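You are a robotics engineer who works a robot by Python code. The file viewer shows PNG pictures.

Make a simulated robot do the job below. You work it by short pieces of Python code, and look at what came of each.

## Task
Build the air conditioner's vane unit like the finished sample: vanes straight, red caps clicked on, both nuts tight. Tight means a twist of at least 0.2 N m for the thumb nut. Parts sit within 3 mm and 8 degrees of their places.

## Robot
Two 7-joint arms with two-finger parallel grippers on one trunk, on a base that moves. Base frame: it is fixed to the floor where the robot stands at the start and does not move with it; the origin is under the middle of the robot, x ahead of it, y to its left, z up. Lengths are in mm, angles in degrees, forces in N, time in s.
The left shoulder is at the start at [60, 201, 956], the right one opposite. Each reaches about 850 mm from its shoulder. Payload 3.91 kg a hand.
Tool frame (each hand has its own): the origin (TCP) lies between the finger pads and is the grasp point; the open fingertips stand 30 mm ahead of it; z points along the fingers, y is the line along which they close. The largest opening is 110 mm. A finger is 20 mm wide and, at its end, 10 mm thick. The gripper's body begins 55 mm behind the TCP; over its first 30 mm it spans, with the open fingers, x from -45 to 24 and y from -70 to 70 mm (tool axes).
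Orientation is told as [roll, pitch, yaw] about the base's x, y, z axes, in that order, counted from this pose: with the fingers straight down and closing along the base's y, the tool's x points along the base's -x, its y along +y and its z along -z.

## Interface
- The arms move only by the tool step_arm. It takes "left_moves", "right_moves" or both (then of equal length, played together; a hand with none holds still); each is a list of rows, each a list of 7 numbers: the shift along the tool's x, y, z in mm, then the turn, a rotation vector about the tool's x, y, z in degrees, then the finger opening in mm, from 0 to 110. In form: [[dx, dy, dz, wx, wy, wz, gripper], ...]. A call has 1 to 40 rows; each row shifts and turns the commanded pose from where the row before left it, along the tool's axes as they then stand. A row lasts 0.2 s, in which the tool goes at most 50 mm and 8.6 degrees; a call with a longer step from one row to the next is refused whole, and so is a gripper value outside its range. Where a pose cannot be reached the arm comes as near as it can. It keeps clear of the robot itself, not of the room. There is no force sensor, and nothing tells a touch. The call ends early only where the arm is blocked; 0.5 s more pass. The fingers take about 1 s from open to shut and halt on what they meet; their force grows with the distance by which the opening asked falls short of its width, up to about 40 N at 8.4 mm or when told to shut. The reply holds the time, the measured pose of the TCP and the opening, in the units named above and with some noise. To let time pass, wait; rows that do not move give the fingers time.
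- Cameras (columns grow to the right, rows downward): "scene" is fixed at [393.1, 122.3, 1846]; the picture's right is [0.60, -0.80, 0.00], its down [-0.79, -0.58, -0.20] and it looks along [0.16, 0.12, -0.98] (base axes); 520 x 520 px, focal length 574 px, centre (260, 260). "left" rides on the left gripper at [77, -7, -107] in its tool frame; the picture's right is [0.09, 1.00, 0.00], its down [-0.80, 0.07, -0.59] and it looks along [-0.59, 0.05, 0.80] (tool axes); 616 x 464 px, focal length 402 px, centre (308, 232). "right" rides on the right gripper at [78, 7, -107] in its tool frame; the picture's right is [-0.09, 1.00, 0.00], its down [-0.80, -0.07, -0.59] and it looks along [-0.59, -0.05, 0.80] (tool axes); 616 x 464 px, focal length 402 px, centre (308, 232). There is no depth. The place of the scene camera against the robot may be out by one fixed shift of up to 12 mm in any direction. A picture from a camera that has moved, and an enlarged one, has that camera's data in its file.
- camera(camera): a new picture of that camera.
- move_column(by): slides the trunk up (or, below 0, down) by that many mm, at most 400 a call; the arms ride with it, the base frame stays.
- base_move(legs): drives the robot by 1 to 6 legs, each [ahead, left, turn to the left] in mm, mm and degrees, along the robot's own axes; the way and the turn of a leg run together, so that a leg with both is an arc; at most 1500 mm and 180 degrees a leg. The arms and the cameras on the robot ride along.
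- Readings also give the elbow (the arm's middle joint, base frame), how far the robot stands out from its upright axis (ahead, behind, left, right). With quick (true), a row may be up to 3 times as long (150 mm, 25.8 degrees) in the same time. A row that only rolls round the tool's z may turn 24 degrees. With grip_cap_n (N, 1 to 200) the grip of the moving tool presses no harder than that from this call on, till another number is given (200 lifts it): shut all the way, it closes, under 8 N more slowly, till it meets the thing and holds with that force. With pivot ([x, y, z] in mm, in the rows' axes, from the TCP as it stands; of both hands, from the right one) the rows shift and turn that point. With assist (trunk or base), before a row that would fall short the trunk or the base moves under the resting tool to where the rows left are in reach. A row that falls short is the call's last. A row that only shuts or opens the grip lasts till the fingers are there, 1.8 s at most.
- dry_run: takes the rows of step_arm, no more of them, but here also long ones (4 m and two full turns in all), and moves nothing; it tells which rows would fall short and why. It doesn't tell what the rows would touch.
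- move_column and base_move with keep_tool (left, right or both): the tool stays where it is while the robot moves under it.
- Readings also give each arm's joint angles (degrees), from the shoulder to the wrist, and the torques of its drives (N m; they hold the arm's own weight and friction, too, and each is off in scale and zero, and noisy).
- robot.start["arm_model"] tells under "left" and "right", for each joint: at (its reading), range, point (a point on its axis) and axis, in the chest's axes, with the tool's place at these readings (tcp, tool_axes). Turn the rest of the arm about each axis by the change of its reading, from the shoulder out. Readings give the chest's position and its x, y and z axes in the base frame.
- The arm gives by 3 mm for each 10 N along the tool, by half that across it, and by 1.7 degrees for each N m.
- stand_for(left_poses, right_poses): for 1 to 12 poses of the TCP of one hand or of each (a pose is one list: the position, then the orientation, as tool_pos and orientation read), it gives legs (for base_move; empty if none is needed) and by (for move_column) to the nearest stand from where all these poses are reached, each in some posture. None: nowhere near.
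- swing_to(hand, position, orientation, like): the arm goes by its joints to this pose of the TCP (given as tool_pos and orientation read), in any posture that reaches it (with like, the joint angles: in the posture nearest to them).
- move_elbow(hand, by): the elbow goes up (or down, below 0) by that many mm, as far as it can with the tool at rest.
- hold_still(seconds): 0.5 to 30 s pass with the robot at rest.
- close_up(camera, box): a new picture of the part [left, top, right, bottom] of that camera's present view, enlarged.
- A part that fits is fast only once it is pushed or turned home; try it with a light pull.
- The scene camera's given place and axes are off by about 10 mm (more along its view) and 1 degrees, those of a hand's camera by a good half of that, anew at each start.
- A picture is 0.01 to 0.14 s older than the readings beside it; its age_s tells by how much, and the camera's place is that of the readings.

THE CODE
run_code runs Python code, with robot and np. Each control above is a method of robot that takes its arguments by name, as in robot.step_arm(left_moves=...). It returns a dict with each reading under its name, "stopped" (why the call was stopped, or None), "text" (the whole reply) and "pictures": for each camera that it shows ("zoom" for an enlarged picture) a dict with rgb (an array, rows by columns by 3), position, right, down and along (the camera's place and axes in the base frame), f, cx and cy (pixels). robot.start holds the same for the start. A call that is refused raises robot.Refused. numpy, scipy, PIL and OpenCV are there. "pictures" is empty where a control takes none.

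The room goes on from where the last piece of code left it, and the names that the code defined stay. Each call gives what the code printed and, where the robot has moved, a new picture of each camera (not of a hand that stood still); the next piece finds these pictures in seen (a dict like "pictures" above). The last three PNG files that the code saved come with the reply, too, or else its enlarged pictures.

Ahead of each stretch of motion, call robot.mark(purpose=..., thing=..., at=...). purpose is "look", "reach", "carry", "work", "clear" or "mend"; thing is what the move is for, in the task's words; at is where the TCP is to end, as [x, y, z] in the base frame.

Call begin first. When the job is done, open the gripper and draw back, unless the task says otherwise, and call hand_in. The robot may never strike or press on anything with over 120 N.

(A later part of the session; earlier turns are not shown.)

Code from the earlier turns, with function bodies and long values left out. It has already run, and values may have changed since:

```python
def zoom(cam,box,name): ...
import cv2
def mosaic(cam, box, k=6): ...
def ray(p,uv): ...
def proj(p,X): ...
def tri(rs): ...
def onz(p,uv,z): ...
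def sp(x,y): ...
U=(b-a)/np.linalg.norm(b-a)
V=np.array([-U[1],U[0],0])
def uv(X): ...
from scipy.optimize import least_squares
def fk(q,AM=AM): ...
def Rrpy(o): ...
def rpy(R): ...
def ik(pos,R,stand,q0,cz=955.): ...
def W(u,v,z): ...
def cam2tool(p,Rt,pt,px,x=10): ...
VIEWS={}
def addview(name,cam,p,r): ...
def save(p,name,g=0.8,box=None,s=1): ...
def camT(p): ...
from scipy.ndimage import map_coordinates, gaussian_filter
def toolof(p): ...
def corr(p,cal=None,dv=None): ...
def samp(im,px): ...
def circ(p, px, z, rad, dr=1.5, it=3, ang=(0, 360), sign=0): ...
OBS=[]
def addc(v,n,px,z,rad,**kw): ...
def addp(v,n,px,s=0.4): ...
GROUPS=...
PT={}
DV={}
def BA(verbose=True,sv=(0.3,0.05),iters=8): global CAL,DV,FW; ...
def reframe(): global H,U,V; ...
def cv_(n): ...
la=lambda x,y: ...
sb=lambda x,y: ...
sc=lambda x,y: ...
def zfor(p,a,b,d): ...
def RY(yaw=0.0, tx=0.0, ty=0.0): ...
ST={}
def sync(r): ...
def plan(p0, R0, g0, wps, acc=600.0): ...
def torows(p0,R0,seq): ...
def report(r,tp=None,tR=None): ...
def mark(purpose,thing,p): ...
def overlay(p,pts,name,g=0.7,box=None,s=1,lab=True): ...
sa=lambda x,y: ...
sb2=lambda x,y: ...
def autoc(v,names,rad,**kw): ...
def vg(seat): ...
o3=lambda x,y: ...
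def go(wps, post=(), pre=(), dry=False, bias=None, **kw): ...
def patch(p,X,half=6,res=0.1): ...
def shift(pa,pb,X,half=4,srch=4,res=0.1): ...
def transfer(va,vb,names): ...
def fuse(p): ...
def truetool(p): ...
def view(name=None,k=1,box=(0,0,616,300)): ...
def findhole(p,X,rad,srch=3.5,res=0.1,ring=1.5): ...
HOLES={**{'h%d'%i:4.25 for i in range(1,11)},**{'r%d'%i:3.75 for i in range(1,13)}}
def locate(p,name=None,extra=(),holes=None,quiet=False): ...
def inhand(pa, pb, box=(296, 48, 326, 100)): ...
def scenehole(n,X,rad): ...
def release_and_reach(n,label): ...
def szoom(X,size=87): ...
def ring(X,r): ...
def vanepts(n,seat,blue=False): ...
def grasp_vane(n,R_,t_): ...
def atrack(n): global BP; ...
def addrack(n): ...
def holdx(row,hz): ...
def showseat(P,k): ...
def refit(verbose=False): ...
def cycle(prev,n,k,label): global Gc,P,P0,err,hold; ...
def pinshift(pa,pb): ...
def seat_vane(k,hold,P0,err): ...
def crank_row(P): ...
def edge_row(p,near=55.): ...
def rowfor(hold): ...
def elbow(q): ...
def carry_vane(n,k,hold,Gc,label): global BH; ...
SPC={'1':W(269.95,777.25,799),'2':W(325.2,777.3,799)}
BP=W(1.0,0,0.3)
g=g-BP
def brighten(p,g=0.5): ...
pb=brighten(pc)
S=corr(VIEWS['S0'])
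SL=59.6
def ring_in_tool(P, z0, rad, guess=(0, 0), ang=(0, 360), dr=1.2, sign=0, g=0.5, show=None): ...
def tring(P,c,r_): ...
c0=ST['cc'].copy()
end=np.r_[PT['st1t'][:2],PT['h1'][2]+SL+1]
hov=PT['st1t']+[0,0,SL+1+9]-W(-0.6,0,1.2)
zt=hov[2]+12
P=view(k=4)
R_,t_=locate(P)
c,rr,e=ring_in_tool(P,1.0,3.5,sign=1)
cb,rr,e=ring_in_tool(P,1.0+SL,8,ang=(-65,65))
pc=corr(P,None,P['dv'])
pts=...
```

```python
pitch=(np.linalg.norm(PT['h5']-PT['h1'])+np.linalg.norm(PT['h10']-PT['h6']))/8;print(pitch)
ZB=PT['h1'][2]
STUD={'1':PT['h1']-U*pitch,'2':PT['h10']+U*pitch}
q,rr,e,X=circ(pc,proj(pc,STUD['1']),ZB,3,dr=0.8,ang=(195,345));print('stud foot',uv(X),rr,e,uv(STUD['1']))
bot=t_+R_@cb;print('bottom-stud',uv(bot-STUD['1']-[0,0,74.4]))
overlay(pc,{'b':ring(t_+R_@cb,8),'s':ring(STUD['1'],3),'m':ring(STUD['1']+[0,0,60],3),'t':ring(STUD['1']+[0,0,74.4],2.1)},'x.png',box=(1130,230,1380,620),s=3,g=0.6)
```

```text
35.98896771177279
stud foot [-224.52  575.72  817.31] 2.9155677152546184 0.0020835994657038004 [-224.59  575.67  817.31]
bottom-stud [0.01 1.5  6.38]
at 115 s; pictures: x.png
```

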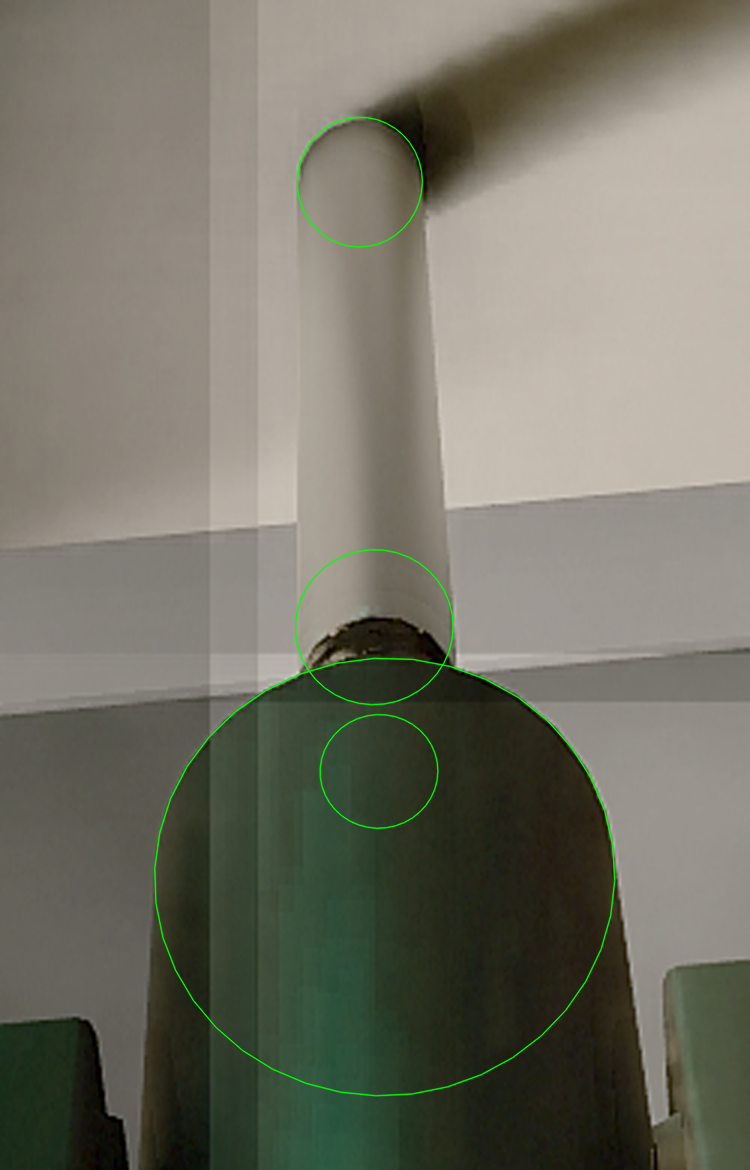

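```python
def lower_spacer(key,t_,R_,cb):
    st=STUD[key];tip=st+[0,0,74.4]
    err=t_+R_@cb-tip
    go([dict(p=ST['cc']-err+[0,0,2.2],v=25)])
    P=view(k=2);R_,t_=locate(P);err=t_+R_@cb-tip;print('bottom-tip',uv(err))
    assert np.linalg.norm(err[:2])<1.5
    c=ST['cc']-err*[0.7,0.7,1] if np.linalg.norm(err[:2])>0.5 else ST['cc']-err*[0,0,1]
    go([dict(p=c+[0,0,1],v=15,b=0.5),dict(p=c+[0,0,-5],v=20)])
    P=view(k=3);R_,t_=locate(P);err=t_+R_@cb-tip;c2,rr,e=ring_in_tool(P,cb[2]-SL,3.5,sign=1);print('bottom-tip',uv(err),'top in tool',c2,rr)
    return P,R_,t_,err
P,R_,t_,err=lower_spacer('1',t_,R_,cb)
save(P,'x.png',g=0.6)
```

```text
t=115.5 (2 rows, 0.6s) at [-224.44  576.17  955.92] rpy=[-0.2  -0.07 -0.1 ] gap=14.7 | meas-cmd [-0.3   1.78 -0.03] [ 0.07 -0.2  -0.1 ]
    q [-37.4, 36.7, -31.3, 78.2, -1.8, 73.3, 56.1] tq [-4.88, -9.24, 0.27, -4.56, -0.06, -0.05, 0.05] chest z 955.6
loc r3:0.4 r4:0.1 r5:0.1 r6:0.2 r7:0.0 
    true [-224.14  575.32  955.95] [-0.18 -0.03 -0.1 ] true-cmd [-0.01  0.93  0.01] [ 0.03 -0.18 -0.1 ]
bottom-tip [ 0.69 -0.49  3.64]
t=116.6 (3 rows, 1.1s) at [-224.55  575.96  947.26] rpy=[-0.17  0.04 -0.05] gap=14.7 | meas-cmd [ 0.06  1.23 -0.04] [-0.04 -0.17 -0.05]
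    q [-37.0, 37.2, -31.1, 79.1, -1.6, 71.8, 56.0] tq [-4.95, -9.44, 0.16, -4.59, -0.11, -0.07, 0.08] chest z 955.6
loc r3:0.0 r4:0.1 r5:0.0 r6:0.1 r7:0.1 
    true [-224.55  575.7   946.58] [-0.19  0.05 -0.09] true-cmd [ 0.06  0.97 -0.72] [-0.05 -0.19 -0.09]
bottom-tip [ 0.28 -0.19 -5.73] top in tool [ 0.49 -0.04  1.  ] 3.463197224690133
at 117 s; pictures: scene, right, x.png
```

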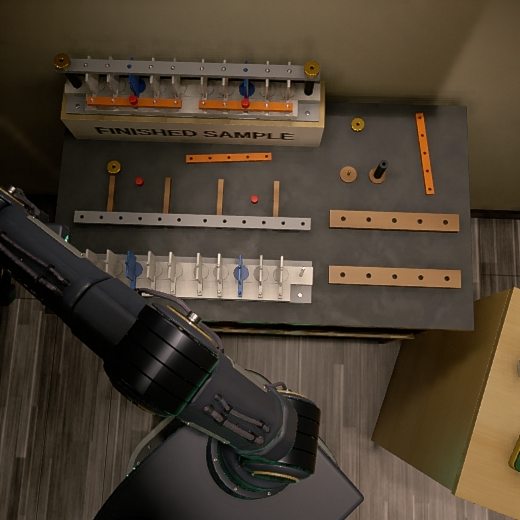

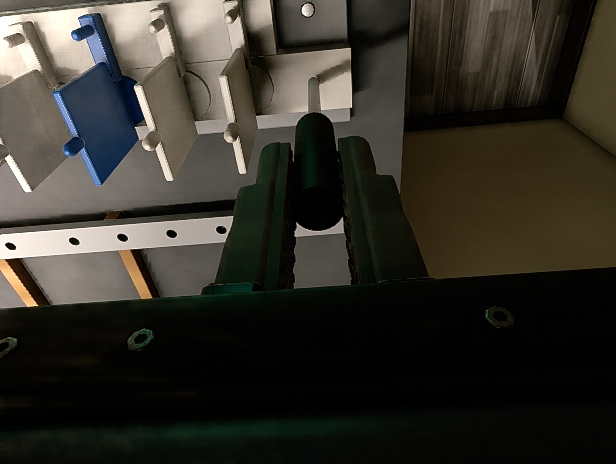

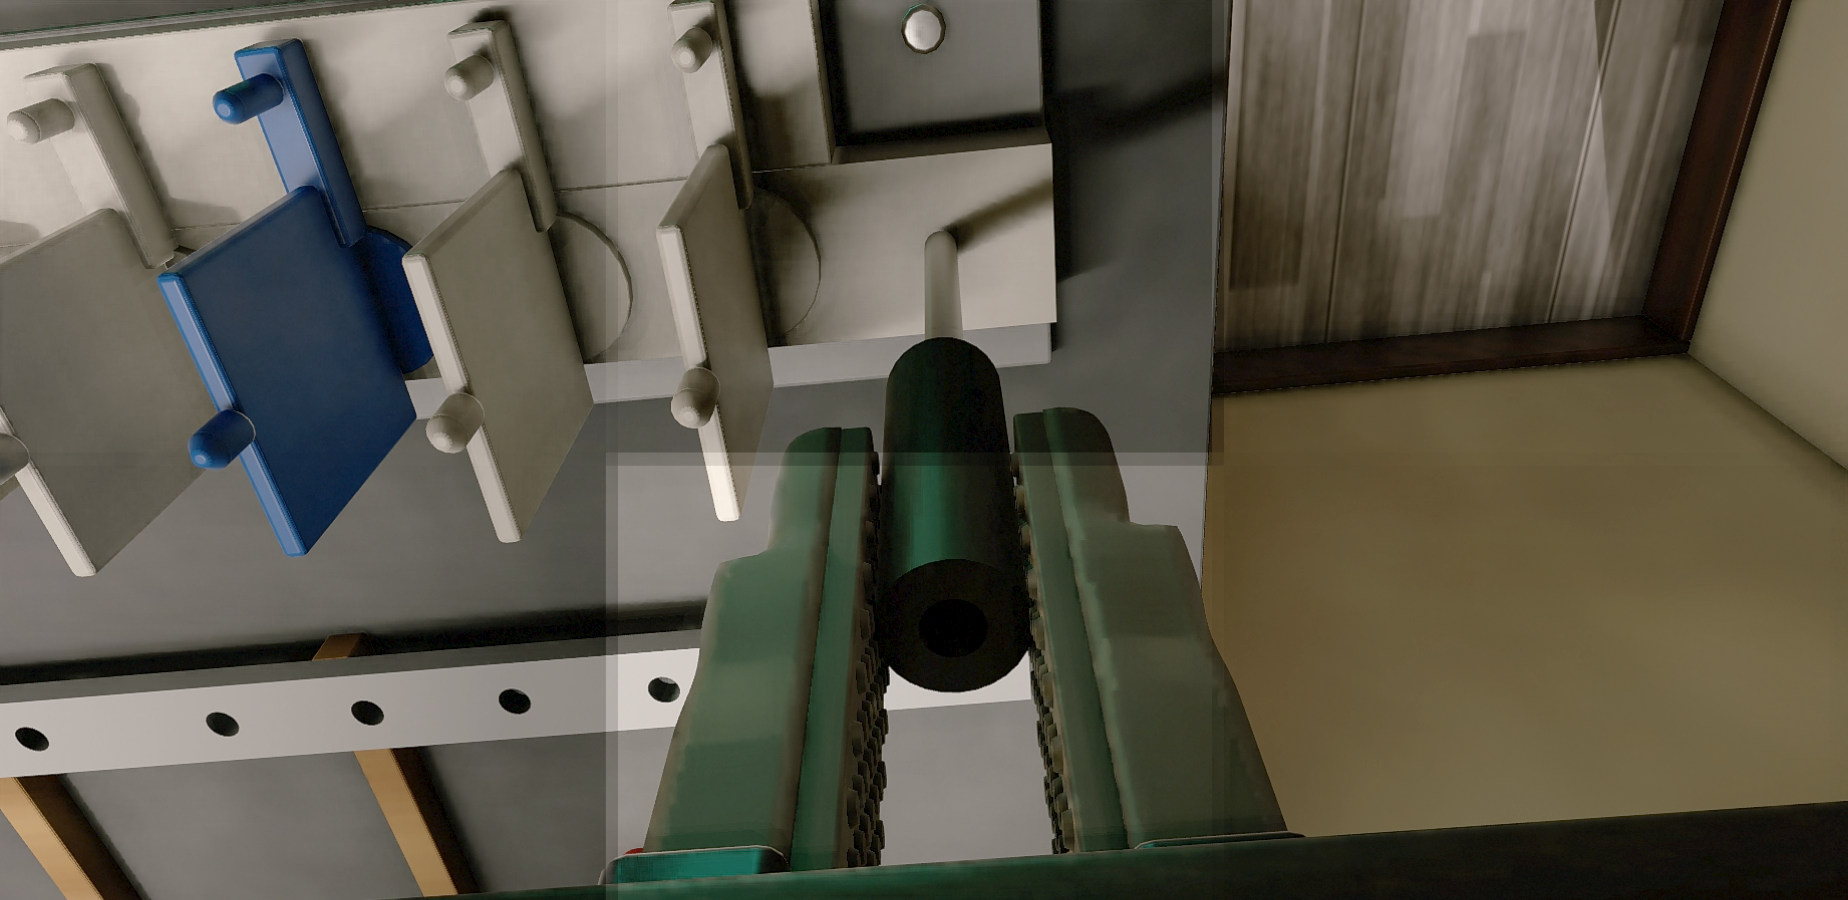

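```python
go([dict(p=ST['cc']+[0,0,-(74.4+err[2])-0.3],v=70)])
P=view(k=2);c2,rr,e=ring_in_tool(P,1.0,8,ang=(120,240));print(c2,rr)
pc=corr(P);overlay(pc,{'s':ring(STUD['1'],8),'t':ring(STUD['1']+[0,0,SL],8),'st':STUD['1']+[0,0,74.4]},'x.png',g=0.6)
c=ST['cc'].copy();g=PT['sp2t']+[0,0,2]
mark('clear','spacer',c+[0,0,60]);go([],post=[26])
mark('reach','second black spacer',g);g=g-W(1.5,0,0)
r=go([dict(p=c+[0,0,64],b=16,g=28),dict(p=np.r_[g[:2],925],R=RY(),g=30,b=22),dict(p=g,v=130)])
P=view(k=3);c,rr,e=ring_in_tool(P,2.0,8,dr=2.5);print('top',c,rr,e);c1,r1,e=ring_in_tool(P,2.0,3.5,guess=c[:2],sign=1);print('bore',c1,r1,e)
overlay(corr(P),{'a':tring(P,c,rr)},'y.png',g=0.6)
```

```text
t=118.1 (6 rows, 1.5s) at [-225.12  576.21  877.66] rpy=[-0.05 -0.11 -0.01] gap=14.7 | meas-cmd [-0.5   1.48 -0.68] [ 0.11 -0.05 -0.01]
    q [-35.1, 42.0, -31.6, 85.4, 0.8, 60.7, 54.2] tq [-5.08, -9.36, 0.27, -3.58, 0.01, 0.38, 0.06] chest z 955.6
[ 0.6  -0.06  1.  ] 8.000012742191938
t=118.9 (1 rows, 0.8s) at [-224.04  575.11  877.13] rpy=[-0.08 -0.16 -0.02] gap=26.1 | meas-cmd [ 0.57  0.38 -1.21] [ 0.16 -0.08 -0.02]
    q [-35.2, 42.0, -31.6, 85.4, 0.8, 60.8, 54.3] tq [-4.51, -9.4, 0.01, -4.48, -0.07, 0.13, 0.01] chest z 955.5
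t=123.4 (20 rows, 4.5s) at [324.26 777.65 862.35] rpy=[-0.02  0.11  0.05] gap=29.0 | meas-cmd [ 1.5   1.97 -2.13] [-0.11 -0.02  0.05]
    q [31.3, 28.6, -46.0, 76.3, 15.0, 64.1, -30.0] tq [-2.39, -11.07, -1.44, -4.0, -0.17, -0.07, -0.03] chest z 955.6
top [0.92 0.58 2.  ] 8.047560933839623 0.016572892875361234
bore [0.91 0.57 2.  ] 3.5014417762190178 0.029236021838294768
at 123 s; pictures: scene, right, x.png, y.png
```

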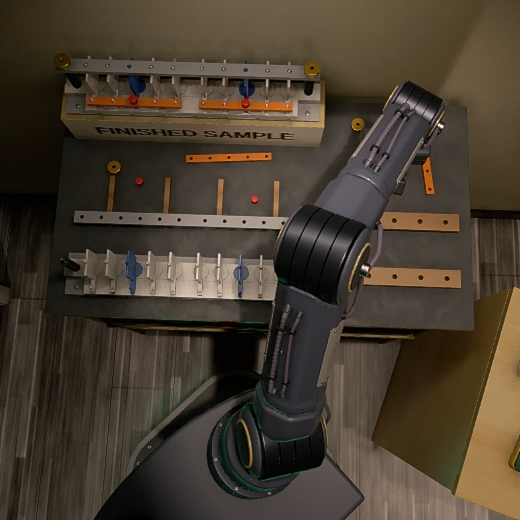

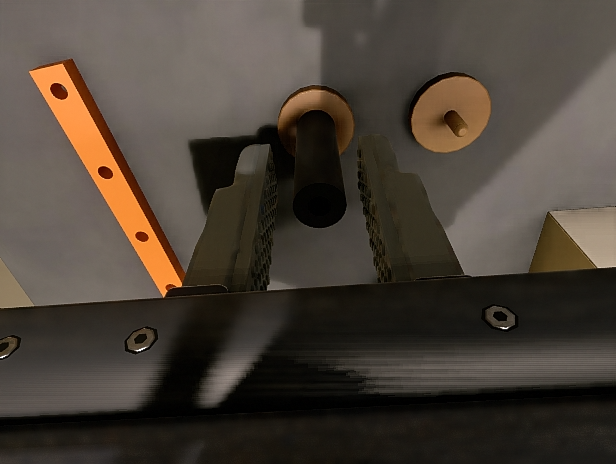

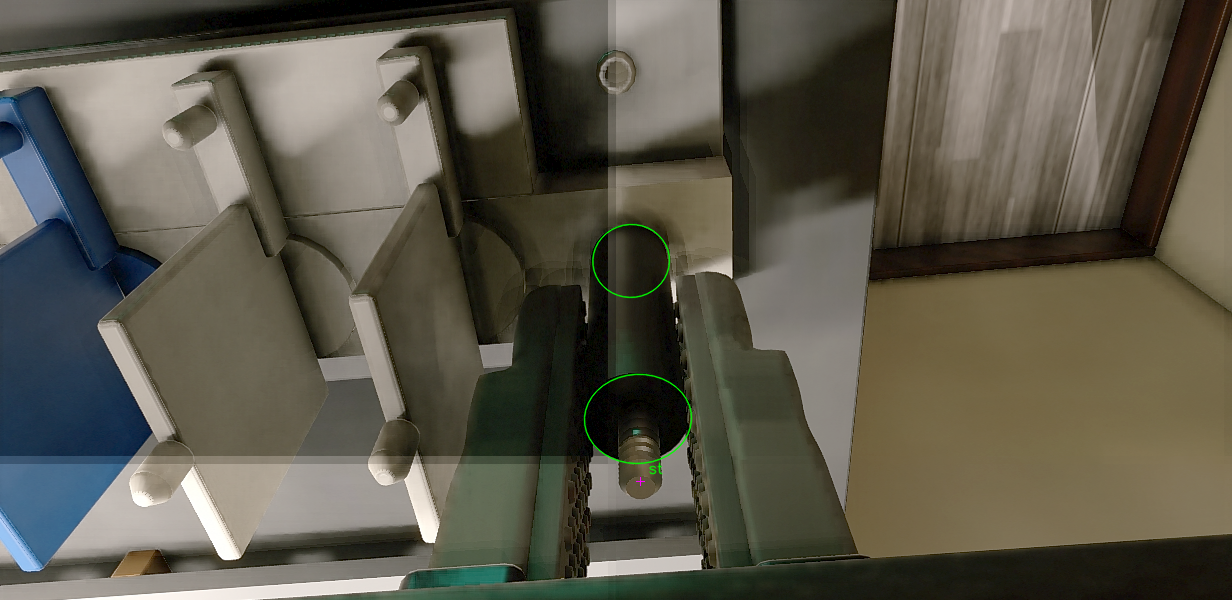

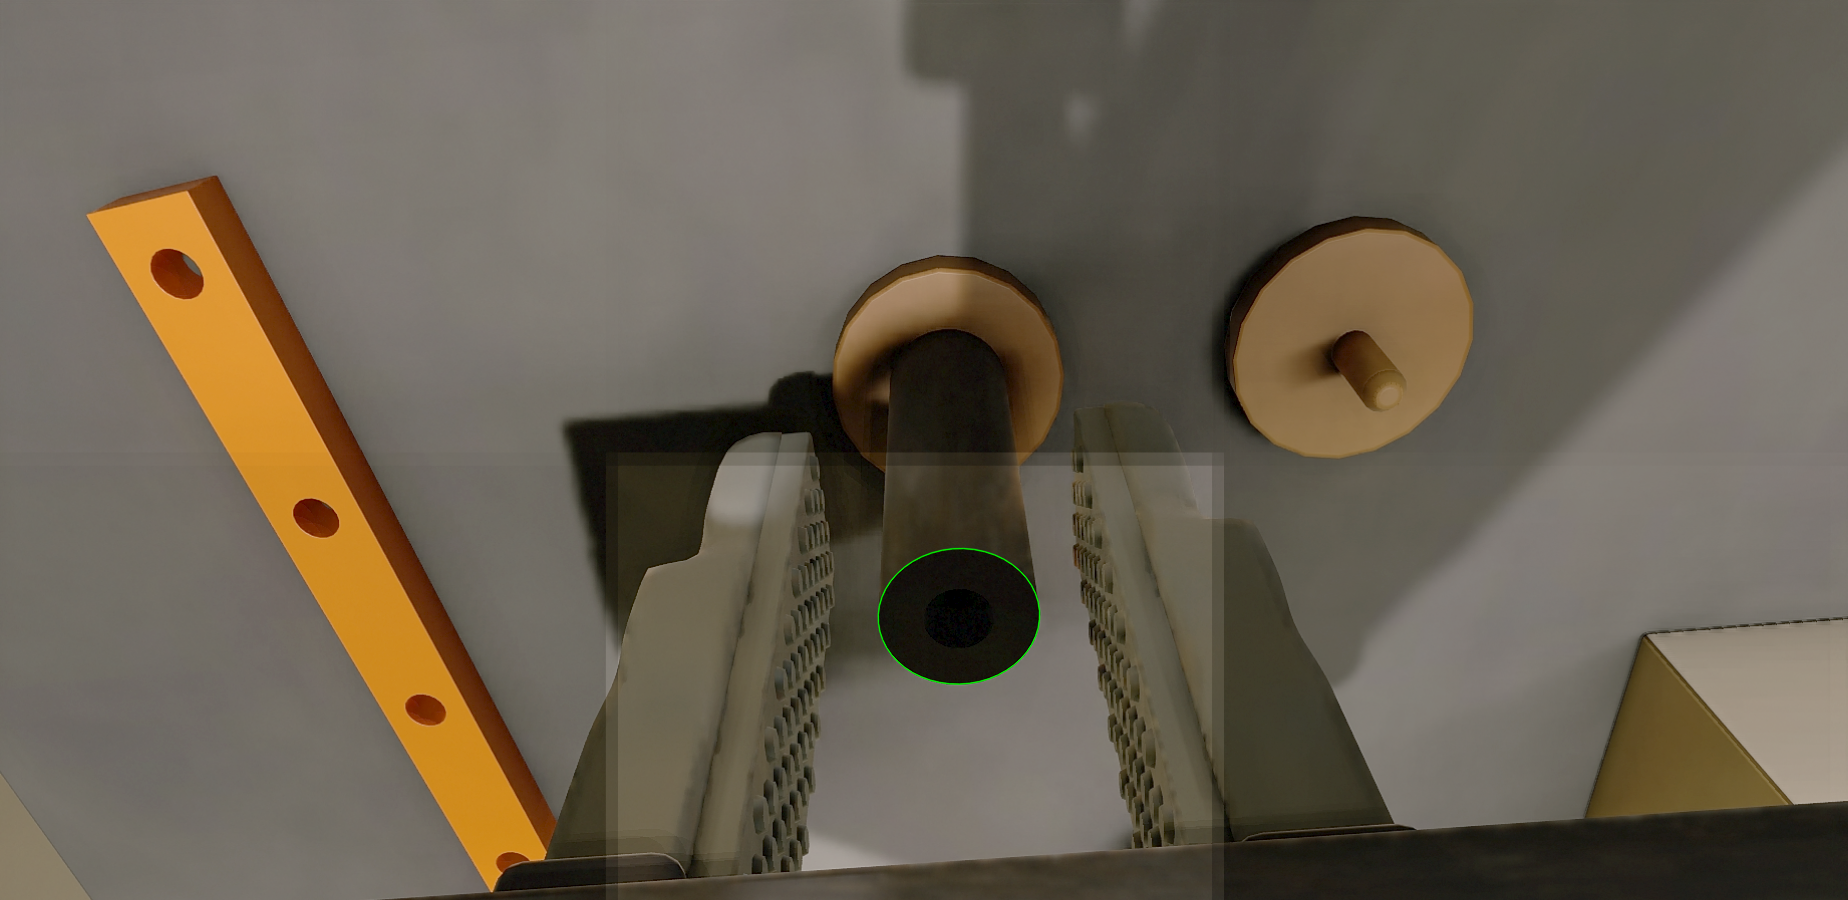

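```python
def findhole(p,X,rad,srch=3.5,res=0.1,ring=1.5):
    h=rad+ring;q=proj(p,X);Hh,Ww=p['rgb'].shape[:2];m=p['f']*(rad+1)/np.linalg.norm(X-p['position'])
    if (X-p['position'])@p['along']<20 or not(m<q[0]<Ww-m and m<q[1]<Hh-m):return None
    B=patch(p,X,h+srch,res).mean(2);a=np.arange(-h,h+1e-6,res);rr=np.hypot(a[None],a[:,None])
    T=np.clip((rr-rad)/0.3+.5,0,1).astype(np.float32);M=((rr<h)&(rr>rad-1.6)).astype(np.float32)
    mm=cv2.matchTemplate(B.astype(np.float32),T,cv2.TM_CCOEFF_NORMED,mask=M);mm[~np.isfinite(mm)]=0
    j,i=np.unravel_index(mm.argmax(),mm.shape)
    if mm.max()<0.72:return None
    X1=X+U*(i*res-srch)-V*(j*res-srch)
    q,r_,e,X2=circ(p,proj(p,X1),X[2],rad,dr=0.8,it=2,sign=1)
    if abs(r_-rad)>0.3 or e>0.12:return None
    return q
for i in range(1,6):HOLES['la%d'%i]=3.2;HOLES['lb%d'%i]=3.2
R_,t_=toolof(P);R_,t_=locate(P,'pickS2',extra=[('sp2t',proj(corr(P),t_+R_@c1),0.2)])
top=R_.T@(PT['sp2t']-t_);print(top)
go([],post=[0])
c0=ST['cc'].copy();end=STUD['2']+[0,0,SL+top[2]]
mark('carry','spacer onto the right stud',end)
hov=STUD['2']+[0,0,74.4+SL+top[2]+7]-RY()@[top[0],0,0]-W(0,0,0.3)
zt=hov[2]+12
go([dict(p=c0+[0,0,30],v=70),dict(p=np.r_[c0[:2],zt],R=RY(),b=40),dict(p=np.r_[hov[:2],zt],b=12),dict(p=hov,v=120)])
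P=view(k=4);R_,t_=locate(P,'hovS2')
c,rr,e=ring_in_tool(P,top[2],3.5,sign=1);print('top',c,rr,e)
cb,rr,e=ring_in_tool(P,top[2]+SL,8,guess=c[:2],ang=(-65,65));print('bottom',cb,rr,e)
pc=corr(P,None,P['dv'])
q,rr,e,X=circ(pc,proj(pc,STUD['2']),ZB,3,dr=0.8,ang=(195,345));print('stud foot',uv(X),rr,e,uv(STUD['2']))
print('bottom-stud',uv(t_+R_@cb-STUD['2']-[0,0,74.4]))
pts=dict(PT)
for j in range(6,11):pts|={k_:v for k_,v in vanepts(str(j),PT['h%d'%j],j in(3,8)).items() if k_[-1]!='d'}
overlay(pc,pts|{'a':ring(t_+R_@c,3.5),'b':ring(t_+R_@cb,8),'s':ring(STUD['2'],3)},'x.png',s=0.8)
```

```text
loc lb1:0.3 lb2:0.3 lb3:0.3 sp2t:0.3 
    true [324.87 777.27 863.42] [-0.06  0.11 -0.01] true-cmd [ 2.11  1.59 -1.05] [-0.11 -0.06 -0.01]
[1.59 0.61 0.95]
t=124.7 (1 rows, 1.3s) at [324.72 776.85 863.27] rpy=[-0.06  0.03 -0.01] gap=15.1 | meas-cmd [ 1.97  1.17 -1.21] [-0.03 -0.06 -0.01]
    q [31.1, 28.3, -46.1, 76.6, 14.8, 64.0, -29.9] tq [-2.49, -10.94, -1.75, -3.75, -0.22, 0.25, 0.05] chest z 955.6
t=127.6 (12 rows, 2.9s) at [183.17 576.22 959.26] rpy=[0.03 0.17 0.01] gap=15.0 | meas-cmd [-0.13 -1.03  0.29] [-0.17  0.03  0.01]
    q [-2.0, -19.5, -28.0, 116.8, -28.3, 73.6, 25.8] tq [0.61, -0.11, 2.41, -4.48, -0.01, -0.05, -0.01] chest z 955.4
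loc r7:0.2 r8:0.1 r9:0.1 r10:0.1 kA1:0.2 kA2:0.1 kB2:1.0 kB3:0.6 kB4:0.4 kA3:0.5 
    true [182.36 576.06 959.15] [-0.02  0.17 -0.01] true-cmd [-0.94 -1.19  0.18] [-0.17 -0.02 -0.01]
top [ 1.27 -0.07  0.95] 3.4974281263825358 0.017533080850035354
bottom [ 0.91  0.04 60.55] 8.000043125396088 0.009811059177197379
stud foot [183.34 575.64 817.31] 2.96121690487495 0.03668098851983026 [183.3  575.67 817.32]
bottom-stud [-0.96 -0.7   6.88]
at 128 s; pictures: scene, right, x.png
```

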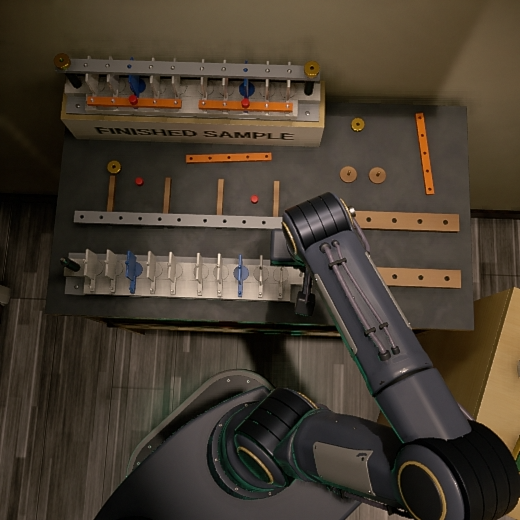

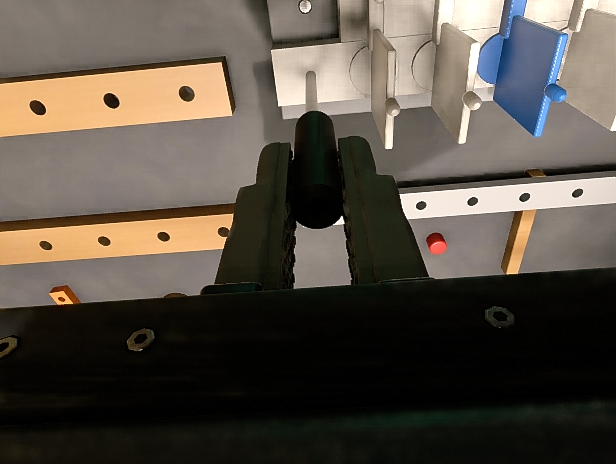

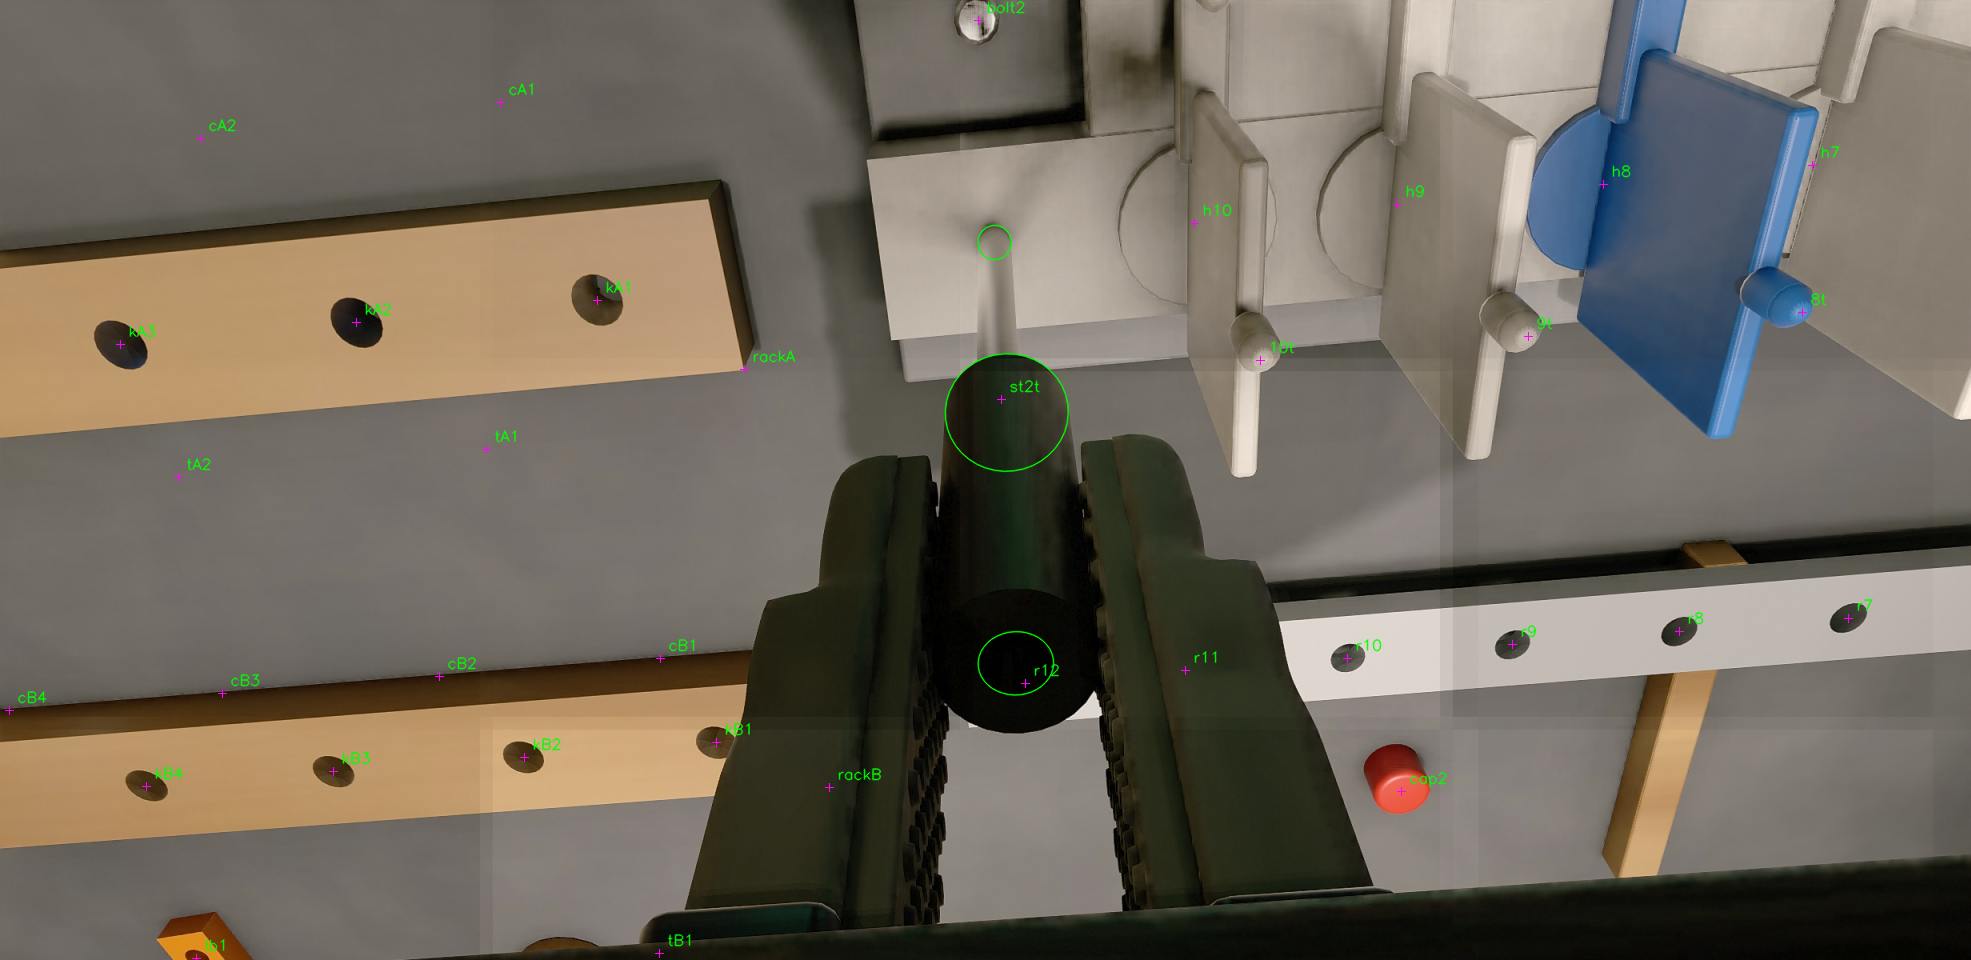

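```python
P,R_,t_,err=lower_spacer('2',t_,R_,cb)
assert err[2]<-3.8
go([dict(p=ST['cc']+[0,0,-(74.4+err[2])-0.3],v=70)])
P=view(k=2);c2,rr,e=ring_in_tool(P,cb[2]-SL,8,ang=(120,240));print(c2,rr)
R_,t_=locate(P)
overlay(corr(P,None,P['dv']),{'s':ring(STUD['2'],8),'t':ring(STUD['2']+[0,0,SL],8),'st':STUD['2']+[0,0,74.4]},'x.png',g=0.6)
refit()
for n in sorted(PT):
    if n[:2] in('la','lb','nu','ca','ta'):print(n,uv(PT[n]))
```

```text
t=128.2 (2 rows, 0.6s) at [183.33 577.97 953.93] rpy=[-0.04  0.2   0.03] gap=15.0 | meas-cmd [-0.93  0.02 -0.35] [-0.2  -0.04  0.03]
    q [-1.8, -19.2, -28.8, 117.2, -28.4, 72.5, 25.3] tq [0.41, -0.07, 2.54, -4.2, -0.03, -0.03, 0.01] chest z 955.4
loc r7:0.1 r8:0.1 r9:0.2 r10:0.2 kA1:0.5 kA2:0.1 kB2:1.1 kB3:0.4 kB4:0.1 kA3:0.5 
    true [183.93 577.16 954.33] [-0.05  0.21  0.01] true-cmd [-0.33 -0.78  0.04] [-0.21 -0.05  0.01]
bottom-tip [0.64 0.36 2.07]
t=129.2 (3 rows, 1.0s) at [183.35 578.44 945.91] rpy=[-0.06  0.15  0.04] gap=15.0 | meas-cmd [-0.47  0.74 -1.31] [-0.15 -0.06  0.04]
    q [-1.6, -18.7, -29.4, 118.1, -28.5, 71.0, 25.2] tq [0.27, -0.13, 2.71, -3.94, -0.11, -0.04, 0.07] chest z 955.4
loc r7:0.1 r8:0.1 r9:0.2 r10:0.1 kA1:0.4 kA2:0.2 kB2:1.0 kB3:0.4 kB4:0.1 kA3:0.4 
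    true [183.7  576.71 947.36] [-0.06  0.19 -0.01] true-cmd [-0.11 -0.99  0.14] [-0.19 -0.06 -0.01]
bottom-tip [ 0.43 -0.07 -4.91] top in tool [ 1.27 -0.08  0.95] 3.4978888730022595
t=130.9 (6 rows, 1.7s) at [184.77 578.29 877.21] rpy=[-0.08  0.07 -0.05] gap=15.0 | meas-cmd [ 0.96  0.59 -0.21] [-0.07 -0.08 -0.05]
    q [0.1, -10.5, -37.3, 125.4, -27.8, 53.8, 21.8] tq [-0.32, -1.73, 2.17, -3.42, -0.18, 0.07, 0.08] chest z 956.0
[ 0.2  -1.03  0.95] 7.9999856525925175
loc kA1:0.1 kA2:0.1 
    true [183.83 577.15 877.25] [-0.02  0.14 -0.02] true-cmd [ 0.02 -0.55 -0.17] [-0.14 -0.02 -0.02]
H 34.87164929620285
[array([-188.61,  575.67,  817.31]), array([147.31, 575.67, 817.31]), array([259.06, 580.57, 881.16]), array([447.11, 685.75, 881.16]), array([234.21, 596.53, 812.24]), array([-224.74,  575.9 ,  891.73]), array([182.99, 575.69, 891.73])]
cap1 [-125.17  745.63  808.25]
cap2 [ 93.96 719.35 808.25]
la1 [-30.23 795.55 805.48]
la2 [  5.66 798.02 805.48]
la3 [ 41.59 800.36 805.48]
la4 [ 77.49 802.74 805.48]
la5 [113.39 805.13 805.48]
lb1 [421.84 750.88 805.04]
lb2 [417.81 786.64 805.04]
lb3 [413.77 822.41 805.04]
lb4 [409.76 858.23 805.04]
lb5 [405.65 893.95 805.04]
nut1 [-174.82  772.5   810.03]
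nut2 [285.63 874.78 810.03]
tabFL [-280.73  491.55  794.77]
at 131 s; pictures: scene, right, x.png
```

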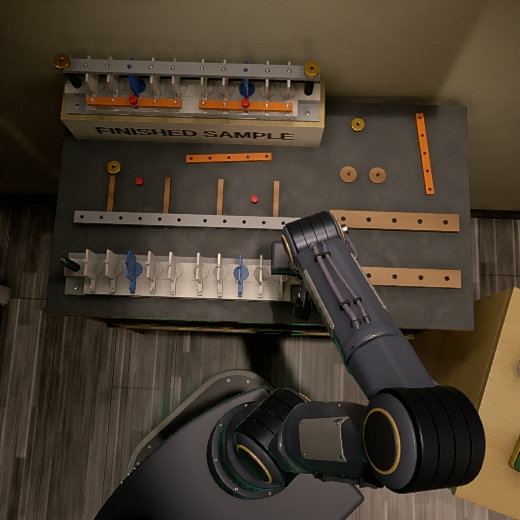

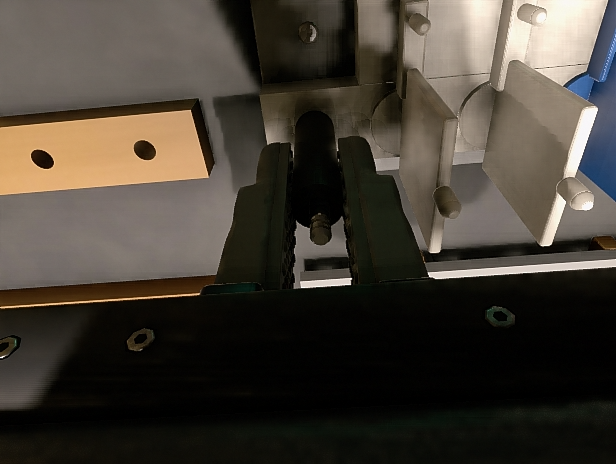

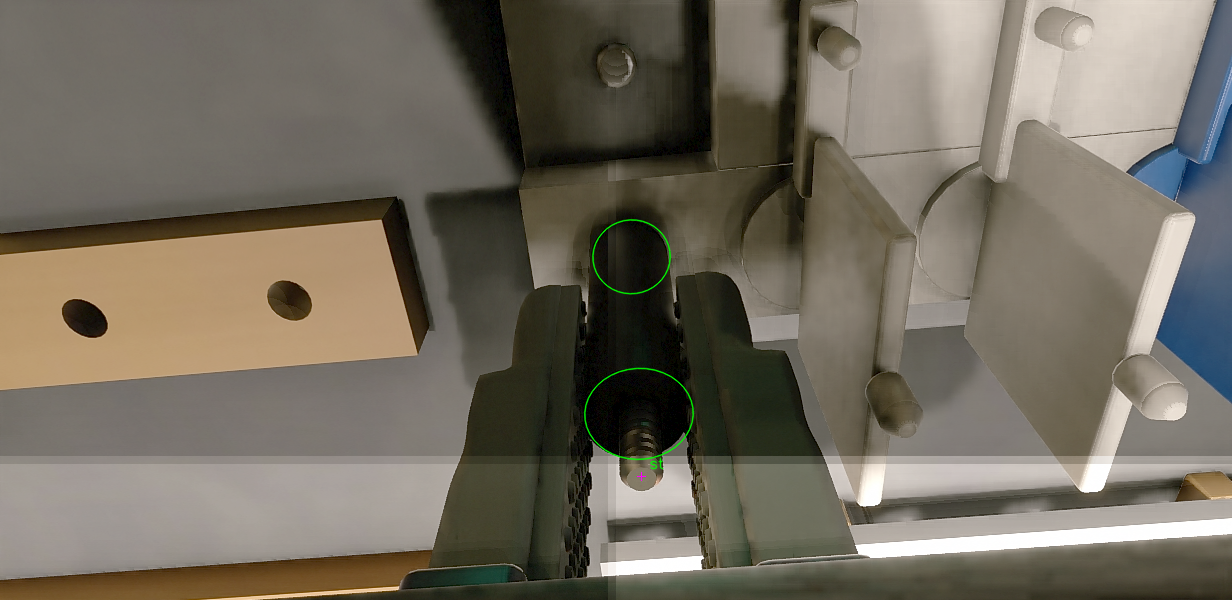

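```python
p=cv_('pickS2')
def drop(p,top,bot,z):
    X=onz(p,np.array(top,float),z);o,d=ray(p,np.array(bot,float));s=np.linalg.lstsq(d[:2,None],(X-o)[:2],rcond=None)[0][0];Y=o+s*d;return uv(X),uv(Y)
print('link corner',drop(p,(189,191),(217,176),805.1),'width',np.linalg.norm(onz(p,(189,191),805.1)-onz(p,(87,214),805.1)))
S=corr(VIEWS['S0'])
X,e=tri([ray(S,sp(1485,567)),ray(p,(1645,634))]);print('pedestal foot',uv(X),e)
for z in (883,885,887):print(uv(onz(S,sp(1510,463),z)))
for n,a,b,d in [('rail',(244,132.5),(1325.5,166.5),336),('link',(278.5,321),(1316,353),336),('nut',(114,107),(1445.5,147),408),('cap',(493,314),(1092,332),192),('basecorner',(131,279),(1489,321),450),('apron',(240,370),(1368,405),372),('plate',(137,388),(1483,431),450)]:
    z=zfor(S,sp(*a),sp(*b),d);print(n,uv(onz(S,sp(*a),z)),uv(onz(S,sp(*b),z)))
print('own base',[uv(onz(S,sp(*q),817.3)) for q in [(125,1252),(1448,1301),(232,1346),(1329,1387),(1449,1208)]],uv(PT['pc1']),uv(PT['pc2']))
print('sticks',[uv(onz(S,sp(*q),807.5)) for q in [(375,721),(399,721),(668,731),(694,731),(949,740),(976,740),(1246,750),(1272,750)]])
z=szoom(ST['p']+[0,0,70]-U*30)
R_,t_=toolof(P)
box=lambda y,zz:t_+np.array([[-45,-y,zz],[24,-y,zz],[24,y,zz],[-45,y,zz],[-45,-y,zz]])@R_.T
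overlay(z,{'a':box(55,-55),'b':box(70,-85)},'x.png',s=2,g=0.5)
```

```text
link corner (array([415.69, 741.21, 805.1 ]), array([415.69, 741.21, 797.71])) width 13.971690190500345
pedestal foot [213.77 831.49 797.25] [np.float64(0.18334038278087617), np.float64(0.18334038278081521)]
[214.13 833.31 883.  ]
[213.94 832.4  885.  ]
[213.75 831.49 887.  ]
rail [-188.92  888.4   973.5 ] [147.06 888.19 973.5 ]
link [-188.85  849.69  924.9 ] [147.14 850.02 924.9 ]
nut [-224.94  888.19  986.6 ] [183.05 888.5  986.6 ]
cap [-116.77  849.43  935.1 ] [ 75.23 849.77 935.1 ]
basecorner [-245.75  872.3   906.  ] [204.23 872.62 906.  ]
apron [-206.77  841.71  904.9 ] [165.22 842.1  904.9 ]
plate [-245.74  840.83  890.6 ] [204.27 840.92 890.6 ]
own base [array([-245.69,  559.97,  817.3 ]), array([204.35, 559.67, 817.3 ]), array([-206.06,  529.16,  817.3 ]), array([164.96, 528.96, 817.3 ]), array([204.04, 591.65, 817.3 ])] [-245.98  528.6   800.36] [204.1  528.69 800.36]
sticks [array([-180.16,  755.61,  807.5 ]), array([-171.61,  755.91,  807.5 ]), array([-75.63, 755.57, 807.5 ]), array([-66.39, 755.89, 807.5 ]), array([ 24.33, 755.74, 807.5 ]), array([ 33.9 , 756.08, 807.5 ]), array([129.68, 755.75, 807.5 ]), array([138.88, 756.07, 807.5 ])]
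at 131 s; pictures: x.png
```

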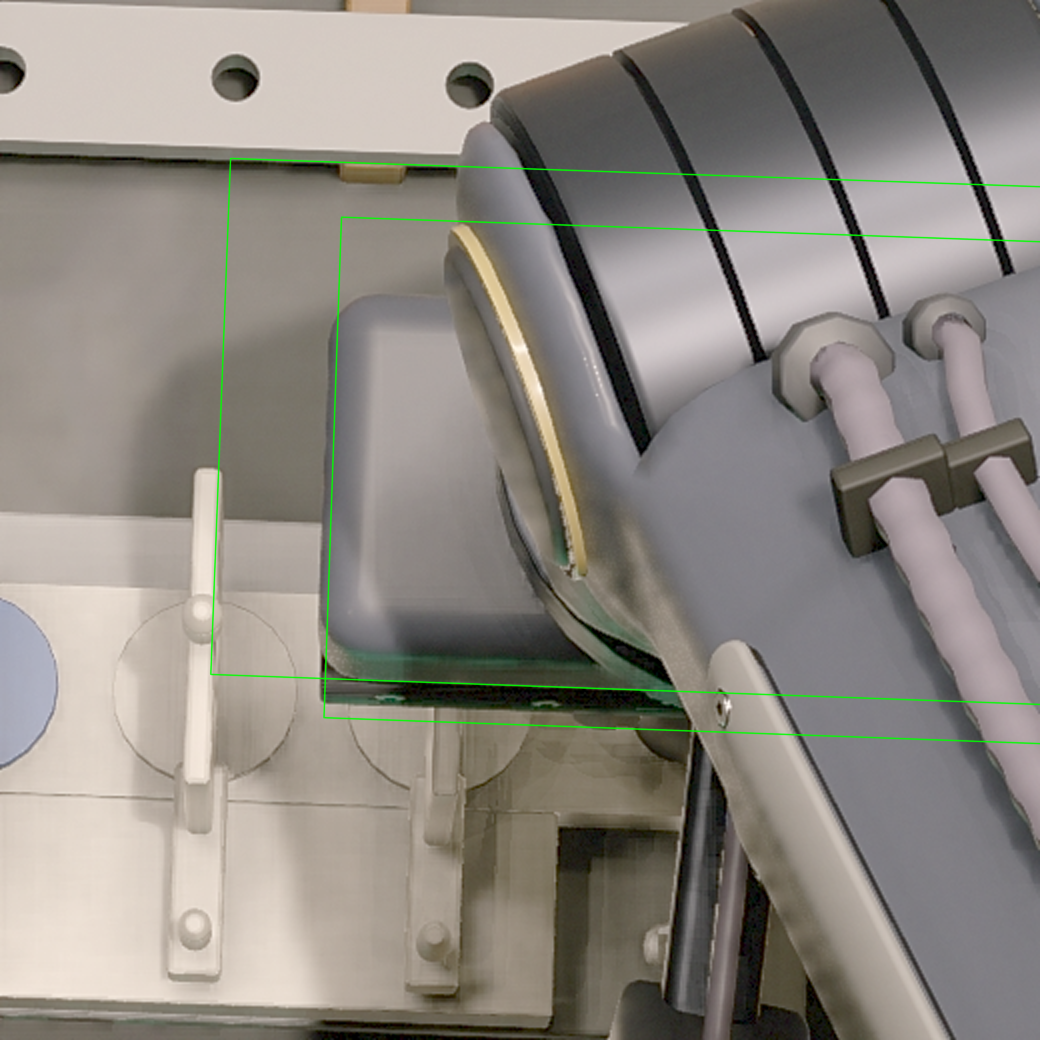

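```python
ZT=797.3
d=PT['lb5']-PT['lb1'];yb=np.degrees(np.arctan2(-d@U,d@V));print(yb)
g=(PT['lb2']+PT['lb3'])/2;g[2]=ZT+31
c=ST['cc'].copy()
mark('clear','spacer',c+[0,0,60]);go([],post=[26])
mark('reach','orange link',g);g1=g-W(1.8,1.0,-1)+[0,0,6]
w=[dict(p=c+[0,0,62],b=16,g=28),dict(p=np.r_[g1[:2],885],R=RY(yb),g=28,b=25),dict(p=g1,v=130)]
go(w,dry=True);go(w)
P=view(k=3);R_,t_=locate(P,'pickLb')
print([R_.T@(PT['lb%d'%i]-t_) for i in range(1,6)])
overlay(corr(P,None,P['dv']),PT,'x.png',g=0.6)
SV=mosaic('scene',[55,235,325,305],6);SV['cam']='scene';SVc=corr(SV)
pts={}
for j in range(1,11):pts|={k_:v for k_,v in vanepts(str(j),PT['h%d'%j],j in(3,8)).items() if k_[-1]!='d'}
overlay(SVc,pts,'y.png',lab=False,s=1.2)
```

```text
6.4549091609664515
t=132.2 (1 rows, 1.3s) at [182.55 578.26 875.66] rpy=[-0.01  0.03  0.06] gap=26.1 | meas-cmd [-1.23  0.55 -1.77] [-0.03 -0.01  0.05]
    q [0.2, -10.5, -37.3, 125.4, -27.9, 53.4, 21.9] tq [-0.34, -1.15, 1.82, -3.7, -0.02, 0.01, -0.02] chest z 956.0
14 every row is in reach
t=135.3 (14 rows, 3.1s) at [416.   802.96 838.05] rpy=[-0.21  0.06  6.5 ] gap=28.1 | meas-cmd [ 2.01 -0.57  2.75] [-0.03 -0.21  0.05]
    q [47.2, 40.1, -47.2, 59.0, 26.6, 70.9, -47.8] tq [-1.24, -11.53, -1.56, -3.23, -0.06, 0.09, -0.03] chest z 957.5
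loc  
    true [415.75 802.88 837.92] [-0.25  0.08  6.46] true-cmd [ 1.76 -0.65  2.62] [-0.05 -0.26  0.01]
[array([52.31, -0.05, 32.95]), array([16.32, -0.08, 32.91]), array([-19.68,  -0.09,  32.86]), array([-55.71,  -0.13,  32.81]), array([-91.68,  -0.08,  32.76])]
at 135 s; pictures: scene, right, x.png, y.png
```

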